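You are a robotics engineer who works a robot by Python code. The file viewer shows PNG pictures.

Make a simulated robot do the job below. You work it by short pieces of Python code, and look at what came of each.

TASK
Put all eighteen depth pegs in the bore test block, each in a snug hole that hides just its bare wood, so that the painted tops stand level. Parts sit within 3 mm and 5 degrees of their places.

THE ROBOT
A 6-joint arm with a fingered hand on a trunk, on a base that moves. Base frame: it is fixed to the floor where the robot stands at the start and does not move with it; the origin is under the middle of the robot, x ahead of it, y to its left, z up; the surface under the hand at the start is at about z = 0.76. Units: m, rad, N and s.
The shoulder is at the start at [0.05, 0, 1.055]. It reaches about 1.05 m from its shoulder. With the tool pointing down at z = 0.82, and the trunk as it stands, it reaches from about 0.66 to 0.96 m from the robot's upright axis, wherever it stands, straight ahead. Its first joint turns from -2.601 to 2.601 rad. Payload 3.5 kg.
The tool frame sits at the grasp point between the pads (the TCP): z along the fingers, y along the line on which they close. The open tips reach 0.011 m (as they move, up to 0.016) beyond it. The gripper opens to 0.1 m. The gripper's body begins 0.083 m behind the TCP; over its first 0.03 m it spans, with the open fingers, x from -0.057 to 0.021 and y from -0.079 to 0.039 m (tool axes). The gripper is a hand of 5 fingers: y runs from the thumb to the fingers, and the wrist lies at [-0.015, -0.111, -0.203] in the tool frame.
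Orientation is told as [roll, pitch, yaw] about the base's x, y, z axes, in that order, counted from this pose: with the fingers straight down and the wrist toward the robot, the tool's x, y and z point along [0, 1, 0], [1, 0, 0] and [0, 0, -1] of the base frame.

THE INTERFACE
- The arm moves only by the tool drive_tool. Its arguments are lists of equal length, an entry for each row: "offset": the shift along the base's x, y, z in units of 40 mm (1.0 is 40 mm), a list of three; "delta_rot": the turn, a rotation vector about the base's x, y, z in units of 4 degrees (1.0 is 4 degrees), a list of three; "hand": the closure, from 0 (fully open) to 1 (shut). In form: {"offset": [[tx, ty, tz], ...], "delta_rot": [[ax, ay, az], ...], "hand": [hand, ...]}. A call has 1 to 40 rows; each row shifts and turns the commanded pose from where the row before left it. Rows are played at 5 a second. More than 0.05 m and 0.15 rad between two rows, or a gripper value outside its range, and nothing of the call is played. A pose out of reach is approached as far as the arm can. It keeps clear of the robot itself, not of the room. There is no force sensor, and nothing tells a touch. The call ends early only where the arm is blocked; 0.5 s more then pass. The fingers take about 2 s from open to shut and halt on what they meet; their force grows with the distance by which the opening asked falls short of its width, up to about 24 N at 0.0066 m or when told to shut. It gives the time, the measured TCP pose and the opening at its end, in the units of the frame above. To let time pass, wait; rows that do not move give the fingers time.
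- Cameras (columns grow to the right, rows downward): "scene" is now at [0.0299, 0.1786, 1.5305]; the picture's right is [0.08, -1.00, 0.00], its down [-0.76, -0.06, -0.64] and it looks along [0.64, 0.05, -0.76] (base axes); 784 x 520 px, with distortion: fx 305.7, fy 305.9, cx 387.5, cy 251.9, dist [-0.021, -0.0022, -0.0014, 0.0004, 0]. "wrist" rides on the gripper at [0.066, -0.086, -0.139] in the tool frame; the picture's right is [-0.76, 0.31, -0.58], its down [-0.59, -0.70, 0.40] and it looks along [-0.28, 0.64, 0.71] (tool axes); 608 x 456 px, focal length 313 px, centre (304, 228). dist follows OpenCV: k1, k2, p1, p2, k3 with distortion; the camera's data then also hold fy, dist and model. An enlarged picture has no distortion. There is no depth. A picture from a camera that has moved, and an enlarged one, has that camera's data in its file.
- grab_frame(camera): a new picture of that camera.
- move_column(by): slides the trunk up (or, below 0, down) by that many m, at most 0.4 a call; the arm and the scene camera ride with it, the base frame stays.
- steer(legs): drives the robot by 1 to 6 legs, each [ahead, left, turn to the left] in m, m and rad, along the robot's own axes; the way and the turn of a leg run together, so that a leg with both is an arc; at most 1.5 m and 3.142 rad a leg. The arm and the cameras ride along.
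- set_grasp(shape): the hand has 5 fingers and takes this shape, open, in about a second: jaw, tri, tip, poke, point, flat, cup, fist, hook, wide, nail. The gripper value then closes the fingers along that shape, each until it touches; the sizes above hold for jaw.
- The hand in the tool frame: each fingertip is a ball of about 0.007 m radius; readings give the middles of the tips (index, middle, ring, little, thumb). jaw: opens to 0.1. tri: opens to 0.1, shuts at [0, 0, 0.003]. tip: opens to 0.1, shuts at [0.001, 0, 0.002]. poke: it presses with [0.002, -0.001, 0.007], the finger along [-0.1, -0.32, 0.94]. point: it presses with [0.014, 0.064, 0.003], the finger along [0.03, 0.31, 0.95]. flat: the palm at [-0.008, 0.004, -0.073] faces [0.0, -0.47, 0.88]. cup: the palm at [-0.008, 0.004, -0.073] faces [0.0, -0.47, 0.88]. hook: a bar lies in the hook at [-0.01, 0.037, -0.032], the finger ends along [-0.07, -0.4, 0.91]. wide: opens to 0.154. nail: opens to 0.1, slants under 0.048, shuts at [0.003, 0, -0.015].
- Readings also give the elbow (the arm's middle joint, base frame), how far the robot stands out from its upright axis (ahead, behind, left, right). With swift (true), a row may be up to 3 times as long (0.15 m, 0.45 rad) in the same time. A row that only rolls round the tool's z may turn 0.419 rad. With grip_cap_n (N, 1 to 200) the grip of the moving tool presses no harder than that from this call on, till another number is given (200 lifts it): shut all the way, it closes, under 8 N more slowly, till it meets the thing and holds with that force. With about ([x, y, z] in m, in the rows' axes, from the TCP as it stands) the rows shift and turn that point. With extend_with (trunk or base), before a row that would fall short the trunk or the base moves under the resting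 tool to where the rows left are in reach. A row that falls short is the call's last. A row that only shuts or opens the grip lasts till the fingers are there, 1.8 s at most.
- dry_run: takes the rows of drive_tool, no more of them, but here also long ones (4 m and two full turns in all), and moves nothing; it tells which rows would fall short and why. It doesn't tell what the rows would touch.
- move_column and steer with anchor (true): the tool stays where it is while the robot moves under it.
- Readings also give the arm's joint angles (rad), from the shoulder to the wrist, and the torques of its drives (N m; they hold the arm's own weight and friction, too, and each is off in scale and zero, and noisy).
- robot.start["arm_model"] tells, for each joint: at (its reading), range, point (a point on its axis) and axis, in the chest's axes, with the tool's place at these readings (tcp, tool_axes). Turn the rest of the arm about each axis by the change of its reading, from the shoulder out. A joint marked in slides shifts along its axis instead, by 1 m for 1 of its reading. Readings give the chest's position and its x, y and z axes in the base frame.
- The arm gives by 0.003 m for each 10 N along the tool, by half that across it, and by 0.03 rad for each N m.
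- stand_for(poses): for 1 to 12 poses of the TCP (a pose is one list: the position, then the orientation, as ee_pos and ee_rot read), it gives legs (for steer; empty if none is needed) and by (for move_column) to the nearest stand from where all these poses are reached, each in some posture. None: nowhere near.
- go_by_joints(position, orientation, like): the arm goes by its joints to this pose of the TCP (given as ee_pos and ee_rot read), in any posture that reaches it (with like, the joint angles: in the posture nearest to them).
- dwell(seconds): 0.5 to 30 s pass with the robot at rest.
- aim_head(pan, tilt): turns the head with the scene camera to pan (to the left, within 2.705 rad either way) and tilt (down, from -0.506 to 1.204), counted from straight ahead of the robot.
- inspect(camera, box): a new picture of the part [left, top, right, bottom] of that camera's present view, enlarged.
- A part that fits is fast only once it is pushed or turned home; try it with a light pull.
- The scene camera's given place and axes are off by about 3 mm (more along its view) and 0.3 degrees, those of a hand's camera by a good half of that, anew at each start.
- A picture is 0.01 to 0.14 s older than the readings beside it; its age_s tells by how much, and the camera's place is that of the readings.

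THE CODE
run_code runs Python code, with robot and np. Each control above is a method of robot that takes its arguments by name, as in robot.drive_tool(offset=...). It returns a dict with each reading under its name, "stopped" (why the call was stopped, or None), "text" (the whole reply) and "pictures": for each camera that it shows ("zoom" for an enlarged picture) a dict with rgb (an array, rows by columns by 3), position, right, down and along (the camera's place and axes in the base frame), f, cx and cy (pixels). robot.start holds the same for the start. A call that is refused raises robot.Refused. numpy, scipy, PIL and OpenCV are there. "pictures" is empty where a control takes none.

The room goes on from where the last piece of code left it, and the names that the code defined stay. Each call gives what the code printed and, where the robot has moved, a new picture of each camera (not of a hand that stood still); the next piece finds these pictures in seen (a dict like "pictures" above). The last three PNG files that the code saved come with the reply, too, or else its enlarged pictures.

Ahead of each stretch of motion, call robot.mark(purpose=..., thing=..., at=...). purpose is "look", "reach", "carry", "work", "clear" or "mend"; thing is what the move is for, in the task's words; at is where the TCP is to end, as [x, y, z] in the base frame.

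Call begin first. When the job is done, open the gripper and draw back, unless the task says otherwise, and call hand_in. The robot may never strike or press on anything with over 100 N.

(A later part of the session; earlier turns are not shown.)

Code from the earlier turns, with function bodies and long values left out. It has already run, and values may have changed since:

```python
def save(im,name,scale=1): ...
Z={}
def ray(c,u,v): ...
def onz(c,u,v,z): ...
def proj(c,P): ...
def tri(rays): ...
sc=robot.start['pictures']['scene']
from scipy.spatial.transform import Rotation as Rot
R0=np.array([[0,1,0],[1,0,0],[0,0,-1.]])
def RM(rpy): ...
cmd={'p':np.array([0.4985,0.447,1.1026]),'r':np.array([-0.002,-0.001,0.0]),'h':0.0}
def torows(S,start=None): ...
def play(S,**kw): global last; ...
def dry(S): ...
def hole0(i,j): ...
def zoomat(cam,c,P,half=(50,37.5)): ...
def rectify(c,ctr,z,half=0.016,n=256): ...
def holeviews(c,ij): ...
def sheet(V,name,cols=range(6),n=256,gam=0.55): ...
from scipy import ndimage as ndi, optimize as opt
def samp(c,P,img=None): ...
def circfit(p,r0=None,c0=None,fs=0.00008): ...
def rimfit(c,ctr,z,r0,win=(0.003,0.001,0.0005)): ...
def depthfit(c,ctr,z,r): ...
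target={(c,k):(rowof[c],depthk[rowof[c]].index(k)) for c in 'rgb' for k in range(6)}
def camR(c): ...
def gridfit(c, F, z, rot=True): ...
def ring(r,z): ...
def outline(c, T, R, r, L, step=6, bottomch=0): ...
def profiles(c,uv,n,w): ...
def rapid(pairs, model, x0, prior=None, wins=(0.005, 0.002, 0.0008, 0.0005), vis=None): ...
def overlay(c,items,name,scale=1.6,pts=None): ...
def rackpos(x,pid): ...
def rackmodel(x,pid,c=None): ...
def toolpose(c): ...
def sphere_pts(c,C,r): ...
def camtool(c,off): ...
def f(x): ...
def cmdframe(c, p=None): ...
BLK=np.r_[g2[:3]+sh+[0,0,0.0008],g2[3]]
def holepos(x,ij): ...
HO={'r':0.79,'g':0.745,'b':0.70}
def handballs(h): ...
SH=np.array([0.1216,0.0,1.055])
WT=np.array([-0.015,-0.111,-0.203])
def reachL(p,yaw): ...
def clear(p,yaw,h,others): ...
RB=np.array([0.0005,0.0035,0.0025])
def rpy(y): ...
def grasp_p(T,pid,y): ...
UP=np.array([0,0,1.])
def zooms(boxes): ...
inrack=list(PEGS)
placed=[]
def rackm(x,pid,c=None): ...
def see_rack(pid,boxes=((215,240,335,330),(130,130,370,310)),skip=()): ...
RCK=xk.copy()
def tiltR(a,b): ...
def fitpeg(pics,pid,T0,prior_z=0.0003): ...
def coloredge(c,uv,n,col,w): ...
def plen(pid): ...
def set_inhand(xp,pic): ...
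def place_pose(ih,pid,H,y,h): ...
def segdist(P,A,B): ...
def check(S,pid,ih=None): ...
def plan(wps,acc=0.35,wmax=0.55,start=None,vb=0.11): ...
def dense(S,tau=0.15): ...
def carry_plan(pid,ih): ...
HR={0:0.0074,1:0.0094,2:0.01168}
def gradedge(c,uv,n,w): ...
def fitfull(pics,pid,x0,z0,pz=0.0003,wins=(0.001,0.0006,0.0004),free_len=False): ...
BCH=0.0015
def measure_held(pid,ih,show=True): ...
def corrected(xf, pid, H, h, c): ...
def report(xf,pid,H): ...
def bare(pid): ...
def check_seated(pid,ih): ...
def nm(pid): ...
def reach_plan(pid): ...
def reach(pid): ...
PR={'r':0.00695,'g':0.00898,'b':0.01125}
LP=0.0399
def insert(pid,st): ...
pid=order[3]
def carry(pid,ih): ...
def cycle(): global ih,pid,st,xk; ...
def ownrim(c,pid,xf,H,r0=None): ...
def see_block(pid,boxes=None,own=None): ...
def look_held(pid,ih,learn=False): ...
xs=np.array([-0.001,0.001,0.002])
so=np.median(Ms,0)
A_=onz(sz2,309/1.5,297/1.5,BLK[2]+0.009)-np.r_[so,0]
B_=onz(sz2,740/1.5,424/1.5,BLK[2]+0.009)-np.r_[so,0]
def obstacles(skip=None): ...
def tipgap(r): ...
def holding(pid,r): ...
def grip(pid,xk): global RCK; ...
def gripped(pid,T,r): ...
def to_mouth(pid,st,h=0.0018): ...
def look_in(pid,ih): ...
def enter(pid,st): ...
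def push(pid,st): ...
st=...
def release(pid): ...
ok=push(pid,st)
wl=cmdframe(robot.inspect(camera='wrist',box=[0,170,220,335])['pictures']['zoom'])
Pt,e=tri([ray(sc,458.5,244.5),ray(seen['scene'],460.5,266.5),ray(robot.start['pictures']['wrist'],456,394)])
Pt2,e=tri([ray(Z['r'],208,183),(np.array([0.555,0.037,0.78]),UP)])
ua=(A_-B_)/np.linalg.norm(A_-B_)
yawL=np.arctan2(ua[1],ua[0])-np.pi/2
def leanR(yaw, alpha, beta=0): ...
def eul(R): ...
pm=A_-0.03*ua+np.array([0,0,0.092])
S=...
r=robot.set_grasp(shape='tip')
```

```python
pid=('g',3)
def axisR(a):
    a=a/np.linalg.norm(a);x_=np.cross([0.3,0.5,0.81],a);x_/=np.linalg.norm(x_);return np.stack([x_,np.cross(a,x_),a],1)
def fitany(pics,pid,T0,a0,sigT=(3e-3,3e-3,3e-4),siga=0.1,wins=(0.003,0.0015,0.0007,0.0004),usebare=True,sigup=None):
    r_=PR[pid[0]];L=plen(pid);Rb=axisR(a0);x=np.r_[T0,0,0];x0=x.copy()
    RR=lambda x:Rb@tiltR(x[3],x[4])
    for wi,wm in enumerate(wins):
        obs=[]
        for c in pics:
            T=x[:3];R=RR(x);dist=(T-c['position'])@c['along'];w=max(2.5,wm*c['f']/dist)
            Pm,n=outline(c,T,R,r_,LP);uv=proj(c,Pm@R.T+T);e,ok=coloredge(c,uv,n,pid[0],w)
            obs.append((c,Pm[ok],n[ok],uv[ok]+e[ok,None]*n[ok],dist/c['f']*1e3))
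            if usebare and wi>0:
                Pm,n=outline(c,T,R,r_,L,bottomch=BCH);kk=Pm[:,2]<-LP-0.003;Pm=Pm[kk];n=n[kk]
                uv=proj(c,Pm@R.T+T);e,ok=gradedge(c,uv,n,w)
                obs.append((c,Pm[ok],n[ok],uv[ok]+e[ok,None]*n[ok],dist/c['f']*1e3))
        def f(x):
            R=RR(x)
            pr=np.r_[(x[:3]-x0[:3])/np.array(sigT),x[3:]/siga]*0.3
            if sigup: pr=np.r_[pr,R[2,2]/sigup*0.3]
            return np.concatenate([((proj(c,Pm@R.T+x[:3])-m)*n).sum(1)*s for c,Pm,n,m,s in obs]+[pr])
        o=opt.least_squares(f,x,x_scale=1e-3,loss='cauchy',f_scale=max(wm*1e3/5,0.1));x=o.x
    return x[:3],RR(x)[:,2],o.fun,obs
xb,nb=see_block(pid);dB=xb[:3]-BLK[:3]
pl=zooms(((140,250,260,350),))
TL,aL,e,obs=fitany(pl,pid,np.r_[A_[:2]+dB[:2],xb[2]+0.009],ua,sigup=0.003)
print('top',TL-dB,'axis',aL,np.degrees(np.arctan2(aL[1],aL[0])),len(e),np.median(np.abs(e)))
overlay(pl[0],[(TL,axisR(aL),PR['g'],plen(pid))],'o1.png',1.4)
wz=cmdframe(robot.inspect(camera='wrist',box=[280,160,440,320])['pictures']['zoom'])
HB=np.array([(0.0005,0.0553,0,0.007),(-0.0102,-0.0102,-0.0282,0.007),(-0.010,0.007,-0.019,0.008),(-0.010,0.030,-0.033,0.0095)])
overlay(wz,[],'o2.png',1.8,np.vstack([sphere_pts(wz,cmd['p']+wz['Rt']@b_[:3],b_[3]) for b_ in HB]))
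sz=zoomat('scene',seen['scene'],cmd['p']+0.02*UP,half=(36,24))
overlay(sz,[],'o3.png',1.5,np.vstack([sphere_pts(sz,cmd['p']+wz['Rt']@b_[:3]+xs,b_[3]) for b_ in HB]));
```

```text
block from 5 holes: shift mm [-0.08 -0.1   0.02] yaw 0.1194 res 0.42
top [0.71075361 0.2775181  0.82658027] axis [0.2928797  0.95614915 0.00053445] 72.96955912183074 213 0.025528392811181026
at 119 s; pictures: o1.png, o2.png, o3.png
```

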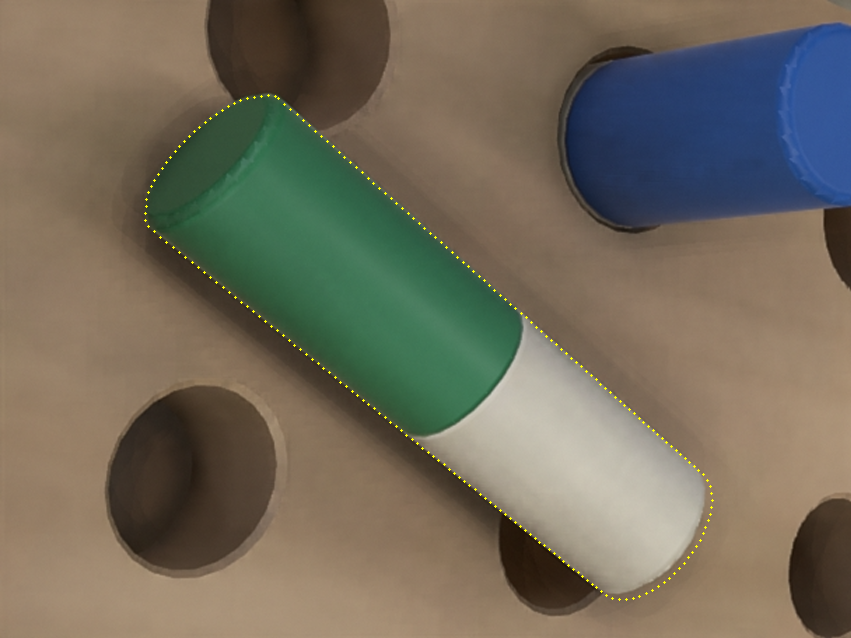

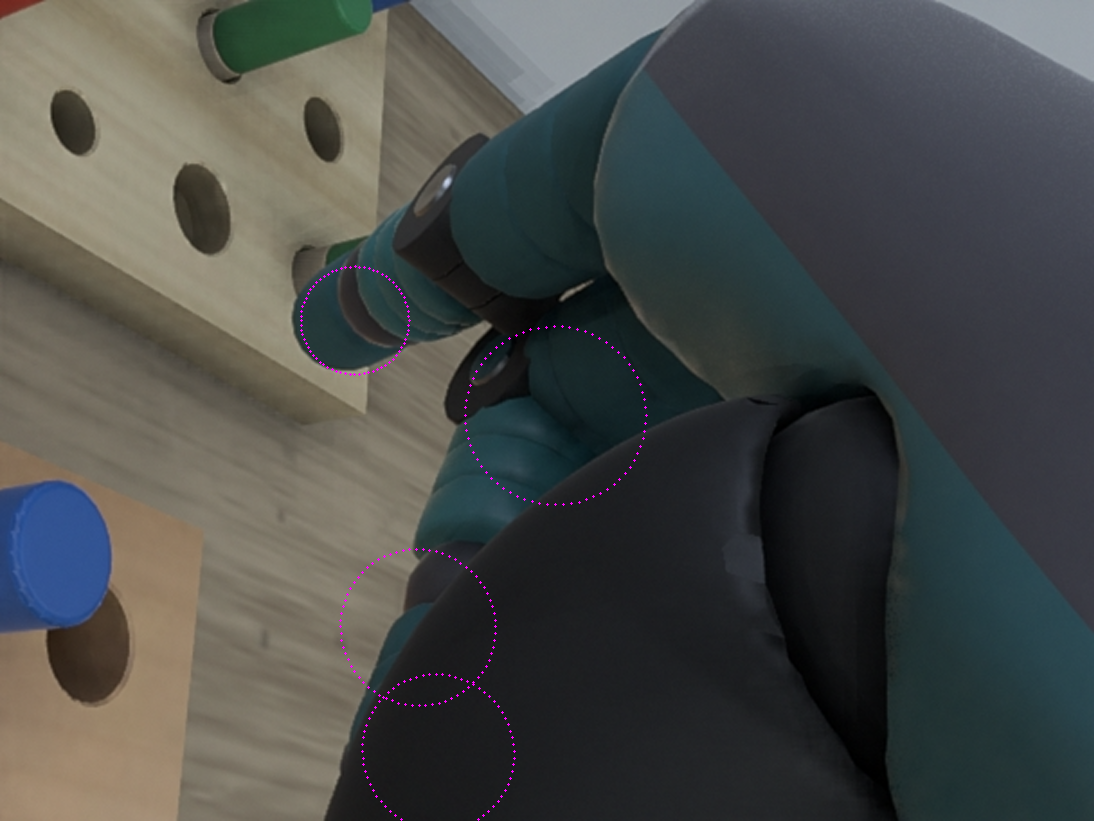

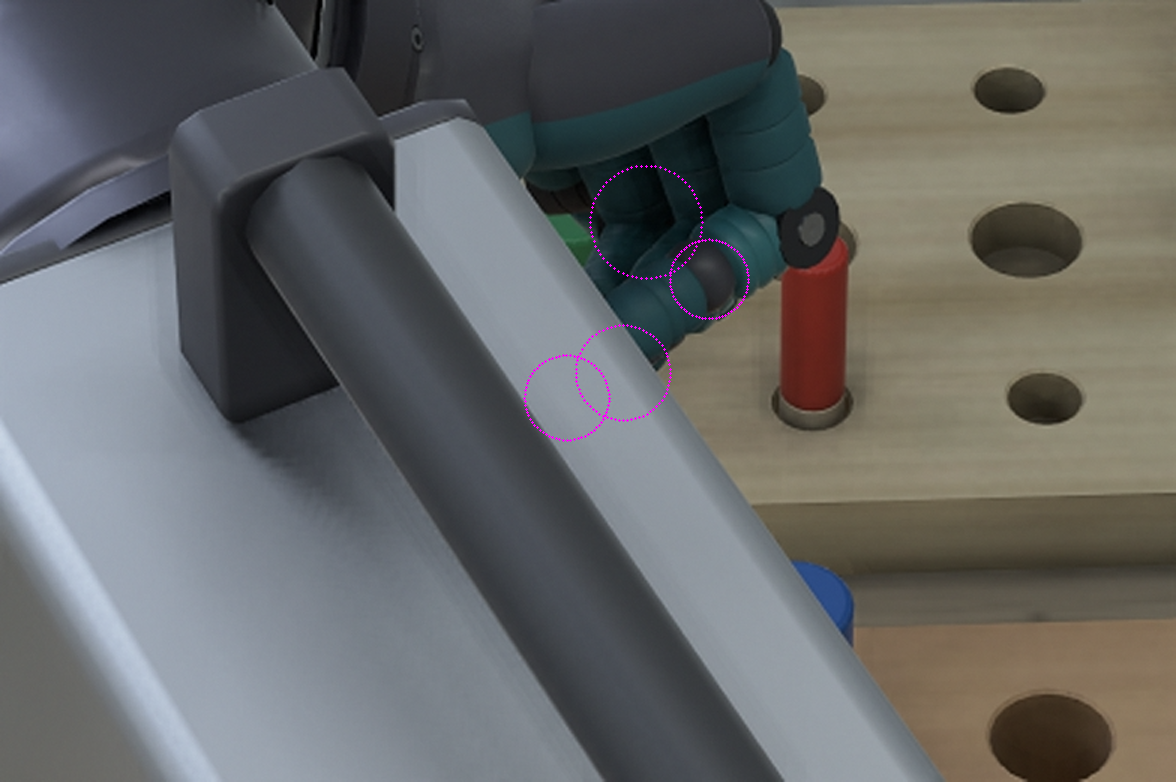

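```python
TL=TL-dB*[1,1,0];TL[2]=BLK[2]+0.009;aL[2]=0
def tipballs(ty):
    B=[(0,-ty,0.0026,0.008),(0,-ty-0.006,-0.008,0.009),(0,-ty-0.011,-0.018,0.0105),(-0.001,-ty*0.6-0.024,-0.031,0.0105),(-0.002,-0.038-(ty-0.017)*0.3,-0.044,0.0125),(-0.002,-0.036,-0.06,0.016),(-0.002,-0.034,-0.075,0.019),(-0.002,-0.033,-0.095,0.02),
    (0.001,ty,0.003,0.007),(0.003,ty+0.008,-0.013,0.008),(0.004,ty*0.7+0.016,-0.024,0.008),(0.006,ty*0.4+0.024,-0.035,0.0095),(0.009,0.03,-0.055,0.01),(0.011,0.027,-0.075,0.013)]
    for x_,z_,y_ in ((-0.01,-0.026,0.036),(-0.027,-0.033,0.033),(-0.045,-0.042,0.024)):
        B+=[(x_,y_,z_,0.0095),(x_,y_-0.013,z_,0.008),(x_,y_-0.027,z_-0.001,0.008),(x_,-0.012,z_-0.004,0.007),(x_,y_-0.003,z_-0.02,0.01)]
    for x_ in (0,-0.034): B+=[(x_,0.015,-0.09,0.024),(x_,-0.01,-0.105,0.024),(x_,-0.035,-0.12,0.024)]
    B+=[(-0.015,-0.06,-0.135,0.04),(-0.015,-0.085,-0.17,0.048),(-0.015,-0.111,-0.203,0.06),(0.068,-0.088,-0.145,0.022),(0.04,-0.08,-0.15,0.016)]
    return np.array(B)
SPIN=[(np.array([0.555,0.037,0.957]),0.008)]
def clear2(p,R,ty,detail=False):
    B=tipballs(ty);C=B[:,:3]@R.T+p;rad=B[:,3]
    W=p+R@WT;t_=np.linspace(0.5,1,16)[:,None];C=np.vstack([C,SH+(W-SH)*t_]);rad=np.r_[rad,np.full(16,0.05)]
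    best=(1,None)
    for k,(T,r_) in enumerate([(holepos(BLK,target[q])+LP*UP,PR[q[0]]) for q in placed]+[(rackpos(RCK,q),PR[q[0]]) for q in inrack]+SPIN):
        dd=np.hypot(np.maximum(np.linalg.norm(C[:,:2]-T[:2],axis=1)-r_,0),np.maximum(C[:,2]-T[2],0))-rad
        if dd.min()<best[0]: best=(dd.min(),(T.round(3).tolist(),int(dd.argmin())))
    dd=C[:,2]-rad-BLK[2];dd[[0,1,8]]=1
    if dd.min()+0.004<best[0]: best=(dd.min()+0.004,('top',int(dd.argmin())))
    return best if detail else best[0]
PIN=np.array([0.0005,0,0.003])
def pinchpose(P,bear,al,be=0):
    R=leanR(bear-np.pi/2,al,be);return P-R@PIN,R
bL=np.arctan2(aL[1],aL[0]);out=[]
for s in (0.012,0.02,0.026,0.032,0.038):
    for al in (0,10,15,20,25,30,35):
        p,R=pinchpose(TL-s*aL,bL,np.radians(al));out.append((round(clear2(p,R,0.021)*1e3,1),s,al,clear2(p,R,0.021,True)[1]))
for o in sorted(out,key=lambda o:-o[0])[:12]: print(o)
out=[]
for i in np.arange(0.2,2.41,0.1):
    for j in np.arange(2.6,5.01,0.1):
        for bear in range(50,131,5):
            P=holepos(BLK,(i,j))+0.009*UP;b_=np.radians(bear);u=np.array([np.cos(b_),np.sin(b_),0])
            pc=min(segdist(holepos(BLK,target[q])[:2],(P+0.011*u)[:2],(P-0.065*u)[:2])-PR[q[0]]-0.009 for q in placed)
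            if pc<0.006: continue
            p,R=pinchpose(P,b_,np.radians(47));m=clear2(p,R,0.021)
            if m>0.005 and 0.49<np.linalg.norm(p+R@WT-SH)<0.8: out.append((round(min(m,pc)*1e3,1),round(i,1),round(j,1),bear,clear2(p,R,0.021,True)[1]))
for o in sorted(out,key=lambda o:-o[0])[:20]: print(o)
for yw in (10,20,30,40,50,60):
    for dep in (0.012,0.02,0.036):
        P=holepos(BLK,(1,4))+(0.065-dep)*UP;R=leanR(np.radians(yw),np.radians(-43));p=P-R@PIN
        print(yw,dep,round(np.linalg.norm(p+R@WT-SH),3),clear2(p,R,0.021,True))
```

```text
(np.float64(7.3), 0.02, 25, ([0.675, 0.311, 0.858], 4))
(np.float64(7.3), 0.026, 30, ([0.737, 0.217, 0.858], 19))
(np.float64(6.4), 0.012, 15, ([0.737, 0.217, 0.858], 19))
(np.float64(6.0), 0.032, 35, ([0.737, 0.217, 0.858], 14))
(np.float64(5.1), 0.02, 20, ([0.737, 0.217, 0.858], 19))
(np.float64(5.1), 0.026, 25, ([0.737, 0.217, 0.858], 19))
(np.float64(4.8), 0.012, 20, ([0.675, 0.311, 0.858], 3))
(np.float64(4.1), 0.026, 35, ([0.675, 0.311, 0.858], 4))
(np.float64(3.5), 0.02, 30, ([0.675, 0.311, 0.858], 4))
(np.float64(3.4), 0.032, 30, ([0.737, 0.217, 0.858], 14))
(np.float64(3.2), 0.026, 20, ([0.737, 0.217, 0.858], 19))
(np.float64(3.0), 0.012, 10, ([0.737, 0.217, 0.858], 19))
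(np.float64(14.1), np.float64(1.9), np.float64(2.9), 50, ('top', 9))
(np.float64(14.1), np.float64(1.9), np.float64(3.0), 50, ('top', 9))
(np.float64(14.1), np.float64(2.0), np.float64(2.9), 50, ('top', 9))
(np.float64(14.1), np.float64(2.0), np.float64(3.0), 50, ('top', 9))
(np.float64(14.1), np.float64(2.1), np.float64(2.9), 50, ('top', 9))
(np.float64(14.0), np.float64(2.2), np.float64(2.8), 50, ([0.719, 0.366, 0.858], 5))
(np.float64(13.6), np.float64(1.8), np.float64(3.0), 50, ([0.675, 0.311, 0.858], 3))
(np.float64(13.6), np.float64(2.0), np.float64(2.9), 55, ([0.719, 0.366, 0.858], 6))
(np.float64(13.5), np.float64(1.9), np.float64(3.0), 55, ([0.713, 0.416, 0.858], 38))
(np.float64(13.5), np.float64(2.4), np.float64(2.7), 50, ('top', 9))
(np.float64(13.3), np.float64(2.3), np.float64(2.8), 50, ('top', 9))
(np.float64(13.2), np.float64(1.9), np.float64(3.1), 50, ([0.737, 0.217, 0.858], 8))
(np.float64(13.1), np.float64(2.0), np.float64(3.0), 55, ('top', 9))
(np.float64(13.0), np.float64(2.2), np.float64(2.9), 50, ('top', 9))
(np.float64(12.8), np.float64(1.0), np.float64(2.9), 95, ([0.675, 0.311, 0.858], 12))
(np.float64(12.8), np.float64(1.1), np.float64(3.6), 95, ([0.737, 0.217, 0.858], 8))
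(np.float64(12.8), np.float64(2.1), np.float64(3.0), 50, ('top', 9))
(np.float64(12.7), np.float64(1.9), np.float64(2.9), 55, ([0.719, 0.366, 0.858], 6))
(np.float64(12.7), np.float64(2.1), np.float64(2.9), 55, ('top', 9))
(np.float64(12.7), np.float64(2.4), np.float64(3.1), 130, ([0.675, 0.311, 0.858], 6))
10 0.012 0.487 (np.float64(0.007629440484668633), ([0.555, 0.037, 0.957], 53))
10 0.02 0.487 (np.float64(0.00027888304849105205), ([0.555, 0.037, 0.957], 53))
10 0.036 0.489 (np.float64(-0.014277456874876839), ([0.555, 0.037, 0.957], 53))
20 0.012 0.516 (np.float64(0.01025484047689778), ([0.555, 0.037, 0.957], 51))
20 0.02 0.517 (np.float64(0.0033821905515342907), ([0.555, 0.037, 0.957], 51))
20 0.036 0.519 (np.float64(-0.010299749760048195), ([0.555, 0.037, 0.957], 51))
30 0.012 0.548 (np.float64(0.013476487613837893), ([0.555, 0.037, 0.957], 49))
30 0.02 0.549 (np.float64(0.00716043508758521), ([0.555, 0.037, 0.957], 49))
30 0.036 0.55 (np.float64(-0.0060524203908779925), ([0.737, 0.217, 0.858], 14))
40 0.012 0.58 (np.float64(0.012740658140941613), ([0.737, 0.217, 0.858], 19))
40 0.02 0.581 (np.float64(0.005595244974398018), ([0.737, 0.217, 0.858], 19))
40 0.036 0.583 (np.float64(-0.006351725433700264), ([0.737, 0.217, 0.858], 14))
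50 0.012 0.613 (np.float64(0.01117377835657147), ([0.737, 0.217, 0.858], 19))
50 0.02 0.614 (np.float64(0.0031737783565714637), ([0.737, 0.217, 0.858], 19))
50 0.036 0.615 (np.float64(-0.0095), ([0.737, 0.217, 0.858], 19))
60 0.012 0.644 (np.float64(0.010623222839147463), ([0.737, 0.217, 0.858], 24))
60 0.02 0.645 (np.float64(0.0031737783565714637), ([0.737, 0.217, 0.858], 19))
60 0.036 0.647 (np.float64(-0.0095), ([0.737, 0.217, 0.858], 19))
at 119 s; pictures: none, as the robot has not moved
```

```python
out=[]
for s1,al1 in ((0.012,17),(0.016,21),(0.02,25),(0.026,30),(0.032,35)):
  p,R=pinchpose(TL-s1*aL,bL,np.radians(al1));m1=clear2(p,R,0.021)
  for i in np.arange(0.5,2.41,0.1):
    for j in np.arange(2.5,4.01,0.1):
        for bear in range(50,111,5):
            P=holepos(BLK,(i,j))+0.009*UP;b_=np.radians(bear);u=np.array([np.cos(b_),np.sin(b_),0])
            pc=min(segdist(holepos(BLK,target[q])[:2],(P+0.011*u)[:2],(P-0.065*u)[:2])-PR[q[0]]-0.009 for q in placed)
            if pc<0.008: continue
            m=pc
            for t_ in (1,0,0.5):
                p,R=pinchpose(P-(s1-0.011)*(1-t_)*u,b_,np.radians(al1+(47-al1)*t_));m=min(m,clear2(p,R,0.021))
                if m<0.006: break
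            if m>=0.006: out.append((round(float(m*1e3),1),round(float(m1*1e3),1),s1,al1,round(float(i),1),round(float(j),1),bear))
for o in sorted(out,key=lambda o:-o[0]-o[1])[:40]: print(o)
```

```text
(13.8, 7.4, 0.016, 21, 2.2, 2.8, 50)
(13.5, 7.4, 0.016, 21, 2.4, 2.7, 50)
(13.5, 7.3, 0.02, 25, 2.4, 2.7, 50)
(13.5, 7.3, 0.026, 30, 2.4, 2.7, 50)
(13.3, 7.4, 0.016, 21, 2.3, 2.8, 50)
(13.4, 7.3, 0.02, 25, 2.2, 2.8, 50)
(13.3, 7.3, 0.02, 25, 2.3, 2.8, 50)
(13.3, 7.3, 0.026, 30, 2.3, 2.8, 50)
(14.0, 6.5, 0.012, 17, 2.2, 2.8, 50)
(12.8, 7.4, 0.016, 21, 1.0, 2.9, 95)
(12.8, 7.3, 0.02, 25, 1.0, 2.9, 95)
(12.8, 7.3, 0.026, 30, 1.0, 2.9, 95)
(13.5, 6.5, 0.012, 17, 2.4, 2.7, 50)
(12.5, 7.4, 0.016, 21, 2.3, 2.7, 50)
(13.3, 6.5, 0.012, 17, 2.3, 2.8, 50)
(12.4, 7.4, 0.016, 21, 1.1, 3.0, 100)
(12.5, 7.3, 0.02, 25, 2.3, 2.7, 50)
(12.5, 7.3, 0.026, 30, 2.3, 2.7, 50)
(12.4, 7.3, 0.02, 25, 1.1, 3.0, 100)
(12.4, 7.3, 0.026, 30, 1.1, 3.0, 100)
(12.2, 7.4, 0.016, 21, 1.1, 2.9, 100)
(12.2, 7.4, 0.016, 21, 1.2, 3.0, 105)
(12.2, 7.3, 0.02, 25, 1.1, 2.9, 100)
(12.2, 7.3, 0.02, 25, 1.2, 3.0, 105)
(12.2, 7.3, 0.026, 30, 1.1, 2.9, 100)
(12.2, 7.3, 0.026, 30, 1.2, 3.0, 105)
(12.2, 7.3, 0.026, 30, 2.2, 2.8, 50)
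(13.5, 6.0, 0.032, 35, 2.4, 2.7, 50)
(12.8, 6.5, 0.012, 17, 1.0, 2.9, 95)
(13.3, 6.0, 0.032, 35, 2.3, 2.8, 50)
(11.8, 7.4, 0.016, 21, 1.0, 3.0, 95)
(11.8, 7.4, 0.016, 21, 2.2, 2.8, 55)
(11.8, 7.3, 0.02, 25, 1.0, 3.0, 95)
(11.8, 7.3, 0.02, 25, 2.2, 2.8, 55)
(11.8, 7.3, 0.026, 30, 1.0, 3.0, 95)
(11.8, 7.3, 0.026, 30, 2.2, 2.8, 55)
(12.5, 6.5, 0.012, 17, 2.3, 2.7, 50)
(12.4, 6.5, 0.012, 17, 1.1, 3.0, 100)
(11.4, 7.4, 0.016, 21, 1.2, 2.9, 105)
(11.4, 7.4, 0.016, 21, 2.1, 2.8, 50)
at 119 s; pictures: none, as the robot has not moved
```

```python
bz=robot.inspect(camera='scene',box=[300,160,480,330])['pictures']['zoom']
Wc=cmd['p']+RM(cmd['r']-RB)@WT;ax_=(Wc-SH)/np.linalg.norm(Wc-SH);sd=np.cross(UP,ax_);sd/=np.linalg.norm(sd);up_=np.cross(ax_,sd)
Lw=np.linalg.norm(Wc-SH);print(Lw)
pts=[SH+ax_*l+sd*a*0.035+up_*b_*0.035 for l in np.arange(0.34,Lw-0.09,0.005) for a,b_ in ((1,1),(1,-1),(-1,1))]
pts=np.vstack([proj(bz,np.array(pts)),sphere_pts(bz,Wc,0.05),proj(bz,np.array([SH+ax_*0.435+sd*0.035+up_*b_ for b_ in np.arange(-0.05,0.05,0.005)]))])
overlay(bz,[],'o1.png',2,pts);
```

```text
0.5959470018045956
at 119 s; pictures: o1.png
```

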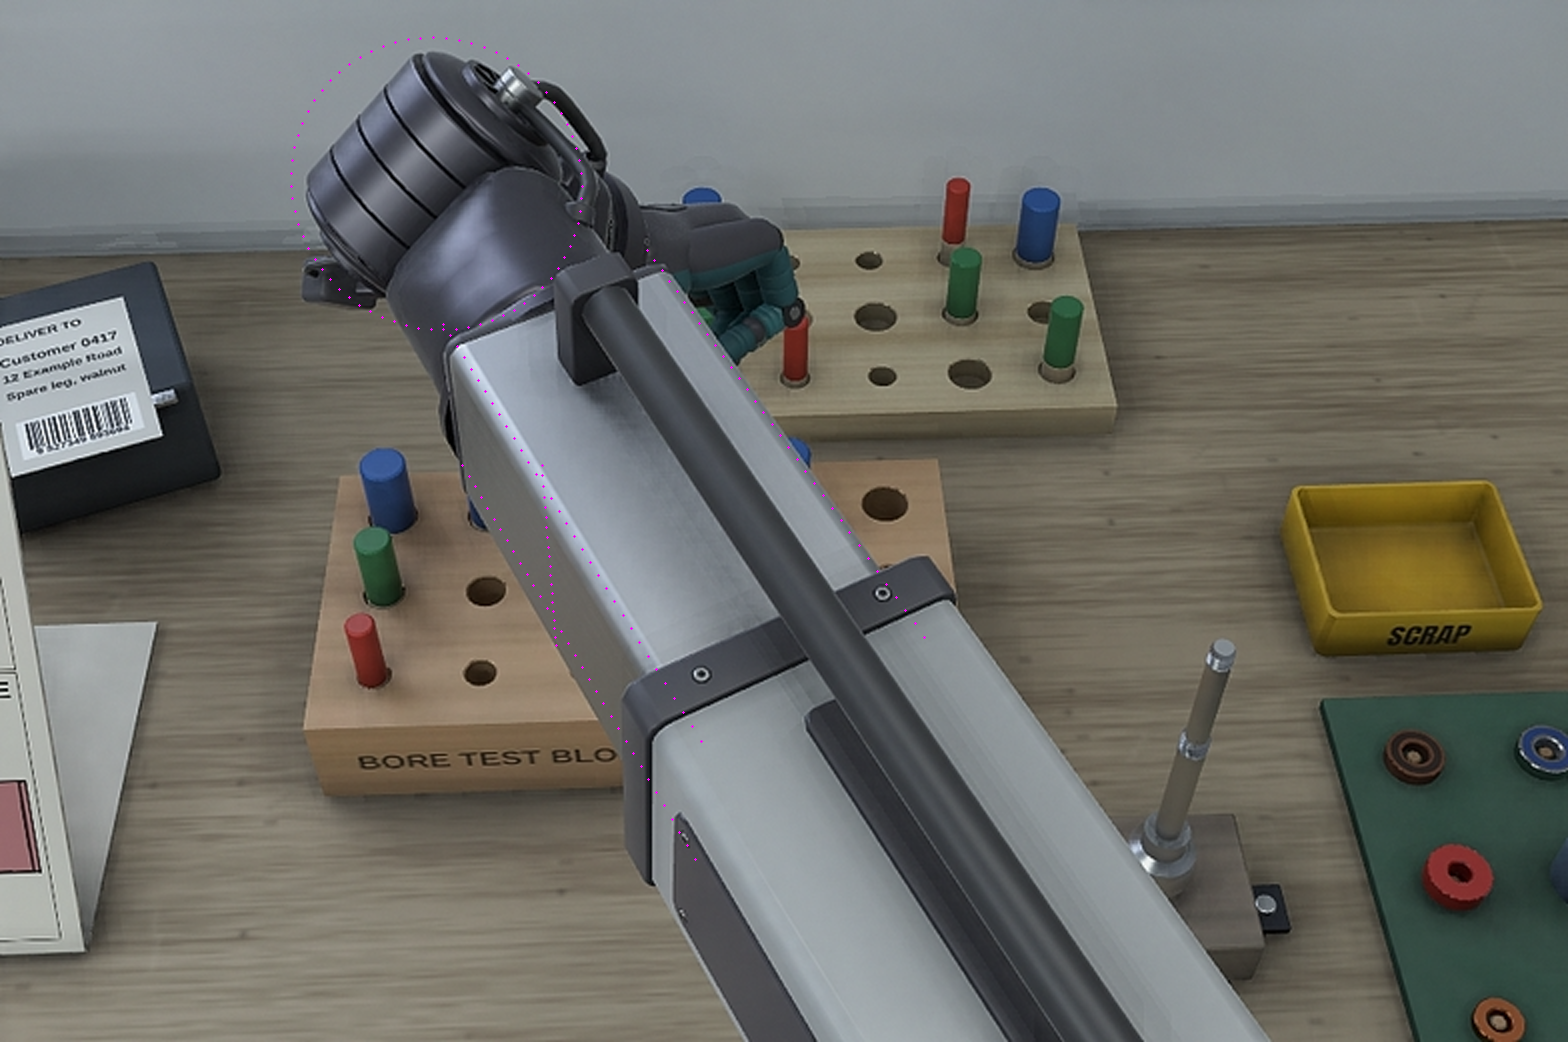

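```python
print(tri([ray(Z['r'],208,185),ray(bz,1222/2,650/2)]))
def check2(S):
    m=(1,None);Ls=[]
    for q in dense(S):
        R=RM(q[3:6]-RB);d=clear2(q[:3],R,0.056-0.0485*min(q[6],0.83),True);Ls.append(np.linalg.norm(q[:3]+R@WT-SH))
        if d[0]<m[0]: m=d
    print('clear',m,'reach',min(Ls).round(3),max(Ls).round(3));return m[0]
s1,al1=0.018,np.radians(23);HT=0.73
p1_,R1=pinchpose(TL-s1*aL,bL,al1);e1=eul(R1)+RB
S=plan([(p1_+0.035*UP,e1,HT,0.045,0)]);S[:,6]=np.minimum(HT,np.linspace(0,1,len(S)+1)[1:]*1.2*HT)
check2(S)
robot.mark(purpose='mend',thing='green depth peg lying on the block',at=p1_.tolist())
r=play(S);print(r['fingertips'])
xb,nb=see_block(pid);dB=xb[:3]-BLK[:3]
pl=zooms(((195,250,315,345),))
T2,a2,e,obs=fitany(pl,pid,TL+dB,aL,sigup=0.003)
print('top',T2,(T2-TL)*1e3,np.degrees(np.arctan2(a2[1],a2[0])),len(e),np.median(np.abs(e)))
overlay(pl[0],[(T2,axisR(a2),PR['g'],plen(pid))],'o1.png',1.6,np.vstack([sphere_pts(pl[0],cmd['p']+pl[0]['Rt']@np.array(r['fingertips'][k]),0.007) for k in (0,4)]));
```

```text
(array([0.54894252, 0.03841735, 0.95975502]), [np.float64(0.00038648199534524404), np.float64(0.00038648199534524924)])
clear (np.float64(0.02081704303061921), ([0.737, 0.217, 0.858], 8)) reach 0.596 0.612
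t 121.3 rows 7 stopped None pos [0.7063, 0.2589, 0.8648] err mm [ 0.6 -2.1  0. ] rot err [ 0.007 -0.004 -0.003] open 0.0298
[[0.0007, 0.019, 0.0042], [-0.0094, -0.0125, -0.0328], [-0.0243, -0.0175, -0.0409], [-0.0329, -0.0159, -0.0494], [-0.0001, -0.0244, 0.0029]]
block from 5 holes: shift mm [ 0.27  0.62 -0.49] yaw 0.1198 res 0.72
top [0.71104732 0.27822648 0.82619071] [ 0.29370931  0.7083805  -0.63050183] 72.89465802377705 169 0.02931496347998677
at 121 s; pictures: scene, wrist, o1.png
```

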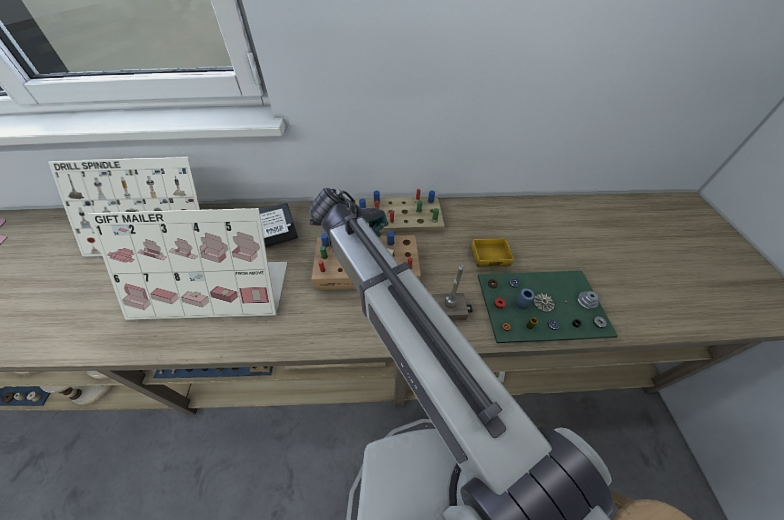

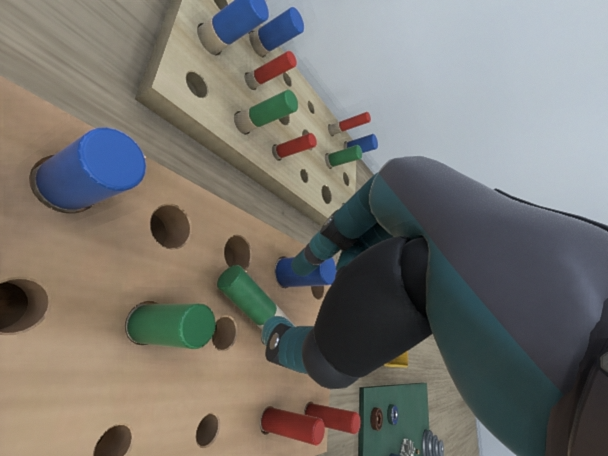

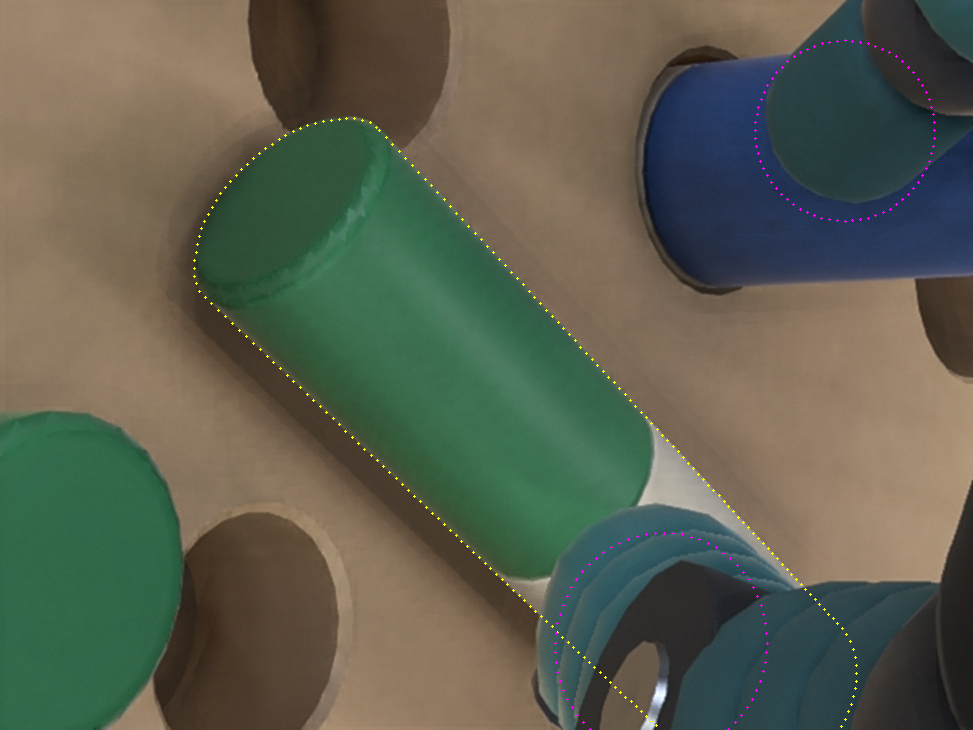

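```python
PIN=np.array([0.0003,-0.0008,0.0033])
Pp=T2-s1*a2;Pp[2]=BLK[2]-0.0003+0.009
Rnow=pl[0]['Rt'];p1_=Pp-Rnow@PIN
S=plan([(p1_+0.006*UP,e1,HT,0.06,0),(p1_,e1,HT,0.025,0)]);check2(S)
r=play(S)
pl=zooms(((230,235,350,330),));xb,nb=see_block(pid)
T3,a3,e,obs=fitany(pl,pid,T2,a2,sigT=(3e-3,3e-3,1e-3),sigup=0.003,usebare=False);Rt=pl[0]['Rt']
print('pinch point in tool',(Rt.T@(T3-s1*a3-cmd['p'])*1e3).round(2),'moved',((T3-T2)*1e3).round(2),len(e),np.median(np.abs(e)),r['fingertips'][0],r['fingertips'][4])
overlay(pl[0],[(T3,axisR(a3),PR['g'],plen(pid))],'o1.png',1.6,np.vstack([sphere_pts(pl[0],cmd['p']+Rt@np.array(r['fingertips'][k]),0.007) for k in (0,4)]));
```

```text
clear (np.float64(0.00671898990572619), ([0.675, 0.311, 0.858], 4)) reach 0.612 0.614
t 122.8 rows 5 stopped None pos [0.7088, 0.2607, 0.8291] err mm [ 2.  -1.  -0.6] rot err [-0.003 -0.002 -0.003] open 0.0257
block from 3 holes: shift mm [0.37 0.04 0.01] yaw 0.1206 res 0.59
pinch point in tool [-0.38  1.9   6.48] moved [-0.1  -2.26  0.02] 105 0.06665211783974262 [0.0007, 0.019, 0.0042] [0.0008, -0.0209, 0.0026]
at 123 s; pictures: scene, wrist, o1.png
```

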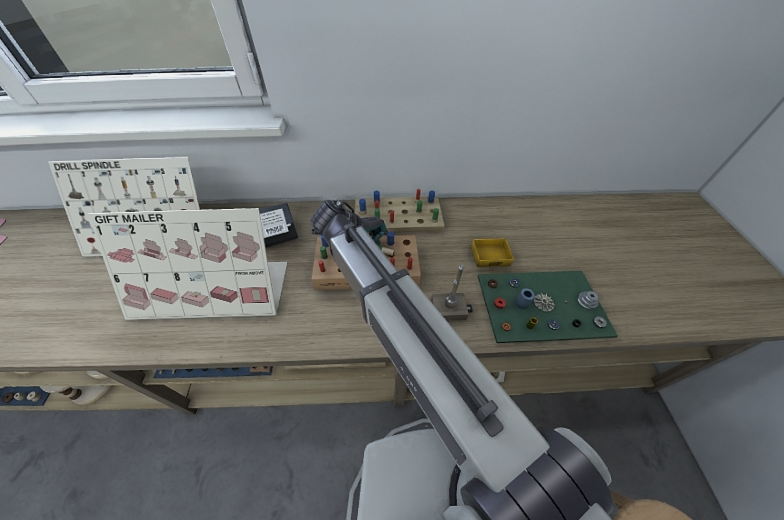

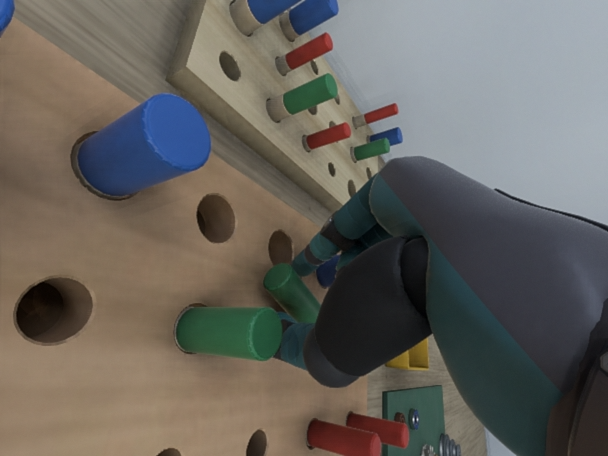

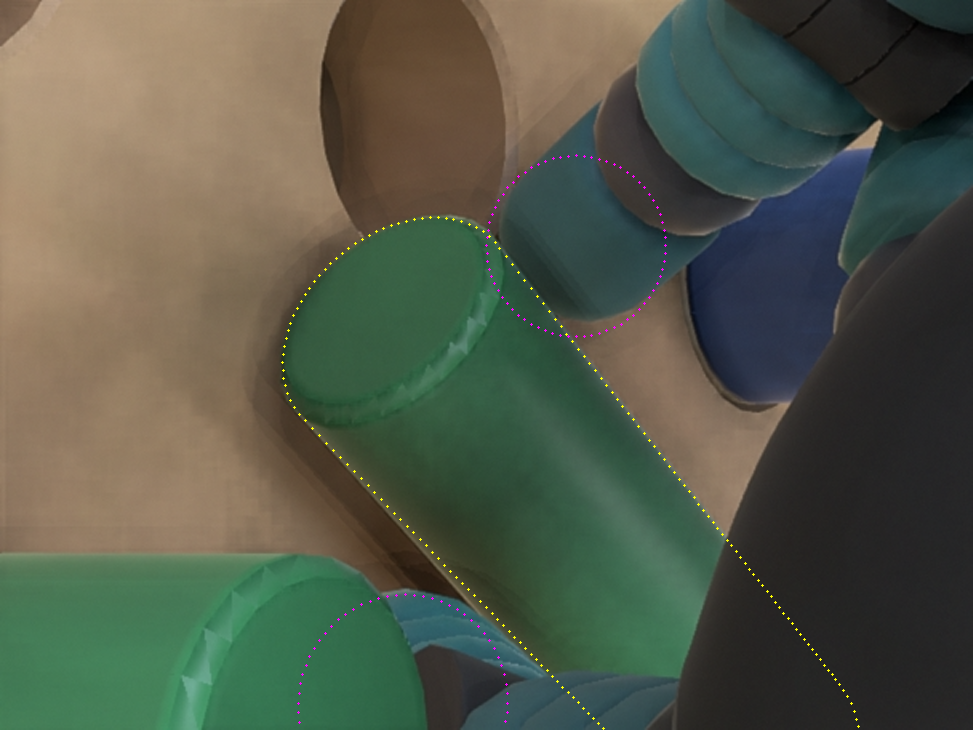

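```python
print(a2,a3,T2,T3,xb[:3]-BLK[:3],dB)
sh_=xb[:3]-BLK[:3]-dB
overlay(pl[0],[(T2+sh_,axisR(a2),PR['g'],plen(pid))],'o1.png',1.6)
sz=robot.inspect(camera='scene',box=[355,230,415,272])['pictures']['zoom']
overlay(sz,[(np.r_[TL[:2]+so,TL[2]],axisR(aL),PR['g'],plen(pid))],'o2.png',1.5);
T4,a4,e,obs=fitany(pl,pid,T2+sh_,a2,sigT=(1e-3,1e-3,3e-4),siga=0.02,sigup=0.003,usebare=False,wins=(0.001,0.0006,0.0004))
print('pinch point in tool',(Rt.T@(T4-s1*a4-cmd['p'])*1e3).round(2),'moved',((T4-T2)*1e3).round(2),a4,len(e),np.median(np.abs(e)))
```

```text
[0.29412944 0.95576559 0.00010658] [0.17655753 0.97573228 0.12951429] [0.71104732 0.27822648 0.82619071] [0.71094784 0.27596617 0.82620954] [0.00028032 0.00003201 0.0000092 ] [ 0.00023353  0.00061975 -0.00049162]
pinch point in tool [-0.28 -0.6   3.38] moved [ 0.17 -0.68  0.5 ] [0.30242532 0.95317308 0.00005087] 86 0.050916072760813724
at 123 s; pictures: o1.png, o2.png
```

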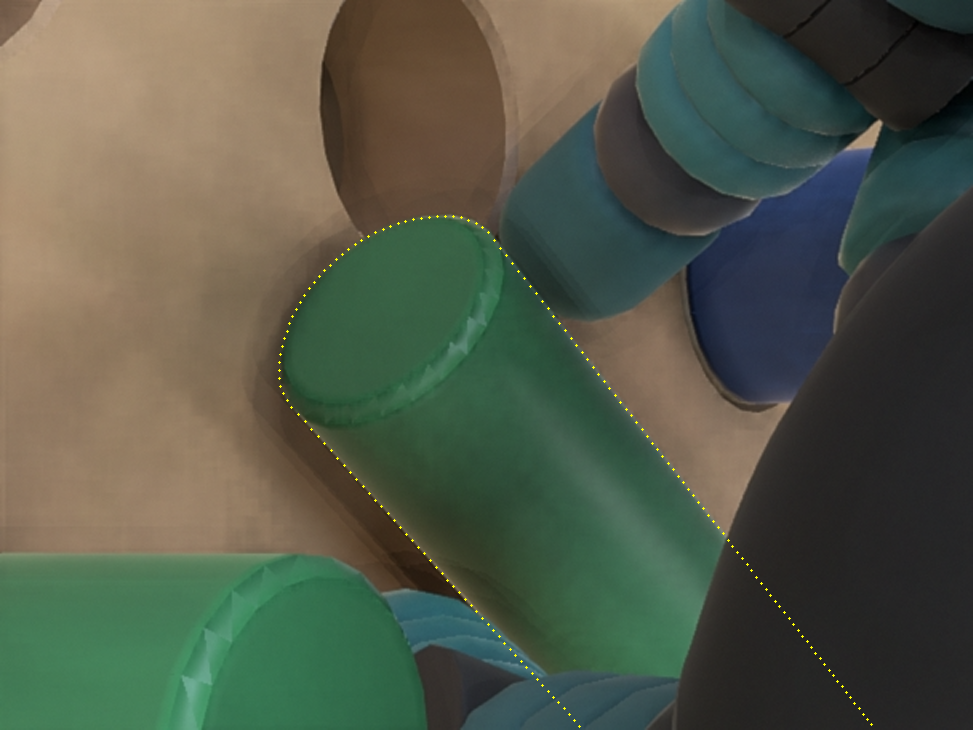

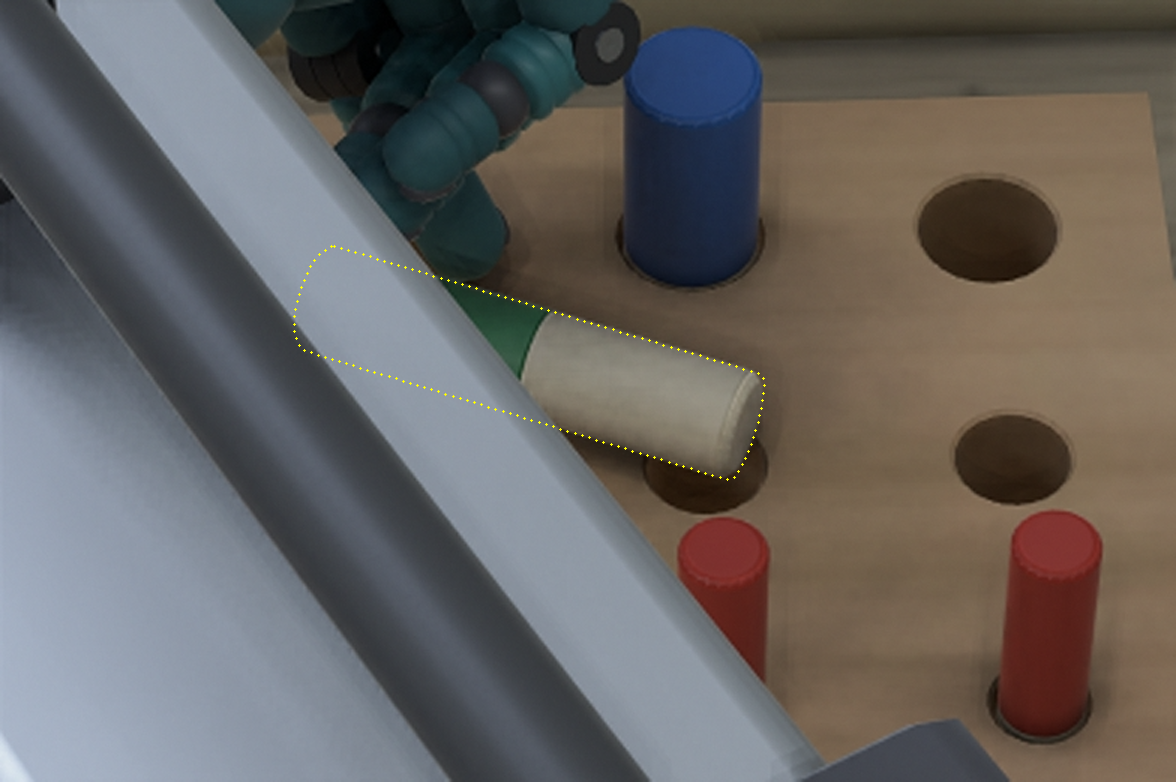

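```python
r=play(np.array([np.r_[cmd['p'],cmd['r'],1.0]]*2),grip_cap_n=6);print(r['fingertips'][0],r['fingertips'][4])
pl=zooms(((230,235,350,330),));Rt=pl[0]['Rt']
T5,a5,e,obs=fitany(pl,pid,T4,a4,sigT=(2e-3,2e-3,3e-4),siga=0.03,sigup=0.003,usebare=False,wins=(0.0015,0.0008,0.0004))
print('pinch point in tool',(Rt.T@(T5-s1*a5-cmd['p'])*1e3).round(2),'moved',((T5-T4)*1e3).round(2),a5,len(e),np.median(np.abs(e)))
overlay(pl[0],[(T5,axisR(a5),PR['g'],plen(pid))],'o1.png',1.3)
b2=np.radians(98);u2=np.array([np.cos(b2),np.sin(b2),0]);P2=holepos(BLK,(1.08,2.97))+0.009*UP
pS,RS=pinchpose(P2-(s1-0.011)*u2,b2,al1);pS[2]=cmd['p'][2]+0.0002;eS=eul(RS)+RB
S=plan([(cmd['p']+0.009*UP,cmd['r'],1,0.03,0.004),(pS+0.009*UP,eS,1,0.05,0.004),(pS,eS,1,0.025,0)],wmax=0.35);check2(S);print(len(S))
```

```text
t 124.1 rows 2 stopped None pos [0.7089, 0.2606, 0.8298] err mm [ 2.1 -1.1  0.1] rot err [-0.003 -0.002 -0.003] open 0.0227
[0.0016, 0.0158, 0.0027] [0.0005, -0.0141, 0.0026]
pinch point in tool [0.14 1.73 3.25] moved [ 2.68 -0.38 -0.05] [0.32073604 0.94716862 0.0000608 ] 82 0.02655188924802689
clear (np.float64(0.006993265437145634), ([0.675, 0.311, 0.858], 4)) reach 0.542 0.614
9
at 124 s; pictures: scene, wrist, o1.png
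```

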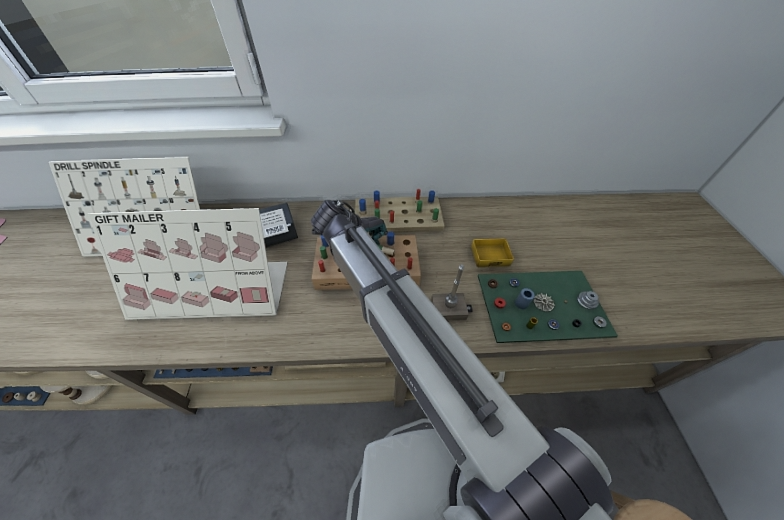

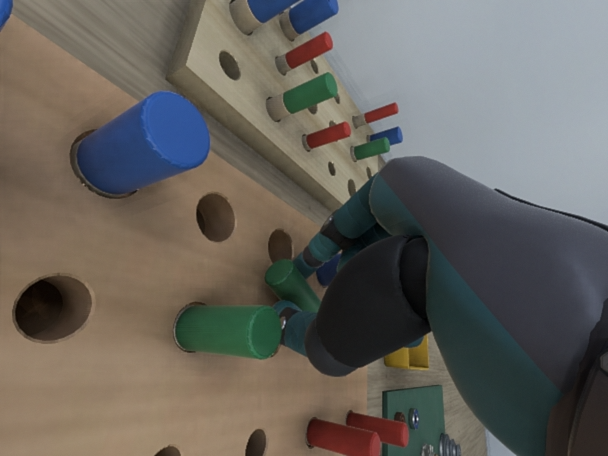

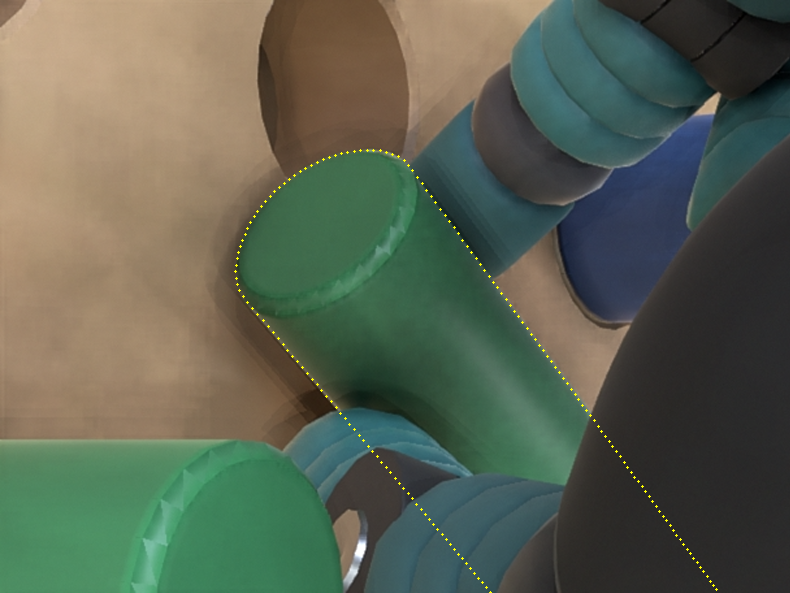

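```python
ihL=dict(T=Rt.T@(T5-cmd['p']),a=Rt.T@a5)
PIN=np.array([0.0003,0.001,0.0033])
pS,RS=pinchpose(P2-(s1-0.011)*u2,b2,al1);pS[2]=cmd['p'][2]+0.0002;eS=eul(RS)+RB
S=plan([(cmd['p']+0.009*UP,cmd['r'],1,0.03,0.004),(pS+0.009*UP,eS,1,0.05,0.004),(pS,eS,1,0.025,0)],wmax=0.35)
robot.mark(purpose='mend',thing='green depth peg lying on the block',at=pS.tolist())
r=play(S);print(r['fingertips'][0],r['fingertips'][4])
pl=zooms(((230,235,350,330),));Rt=pl[0]['Rt']
T6,a6,e,obs=fitany(pl,pid,cmd['p']+Rt@ihL['T'],Rt@ihL['a'],sigT=(2e-3,2e-3,1e-3),siga=0.05,usebare=False,wins=(0.0015,0.0008,0.0004))
print('pinch point in tool',(Rt.T@(T6-s1*a6-cmd['p'])*1e3).round(2),T6,a6,len(e),np.median(np.abs(e)))
overlay(pl[0],[(T6,axisR(a6),PR['g'],plen(pid))],'o1.png',1.3)
sz=robot.inspect(camera='scene',box=[355,230,415,272])['pictures']['zoom']
overlay(sz,[(T6+np.r_[so,0],axisR(a6),PR['g'],plen(pid))],'o2.png',1.3);
```

```text
t 126.3 rows 9 stopped None pos [0.6863, 0.255, 0.8295] err mm [ 1.2 -2.  -0.4] rot err [-0.003  0.    -0.004] open 0.0218
[0.0016, 0.0158, 0.0027] [0.0005, -0.0108, 0.0023]
pinch point in tool [2.93 3.97 3.69] [0.68544266 0.27632805 0.82692477] [-0.18565547  0.97847387  0.09011618] 95 0.04805323426489119
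at 126 s; pictures: scene, wrist, o1.png, o2.png
```

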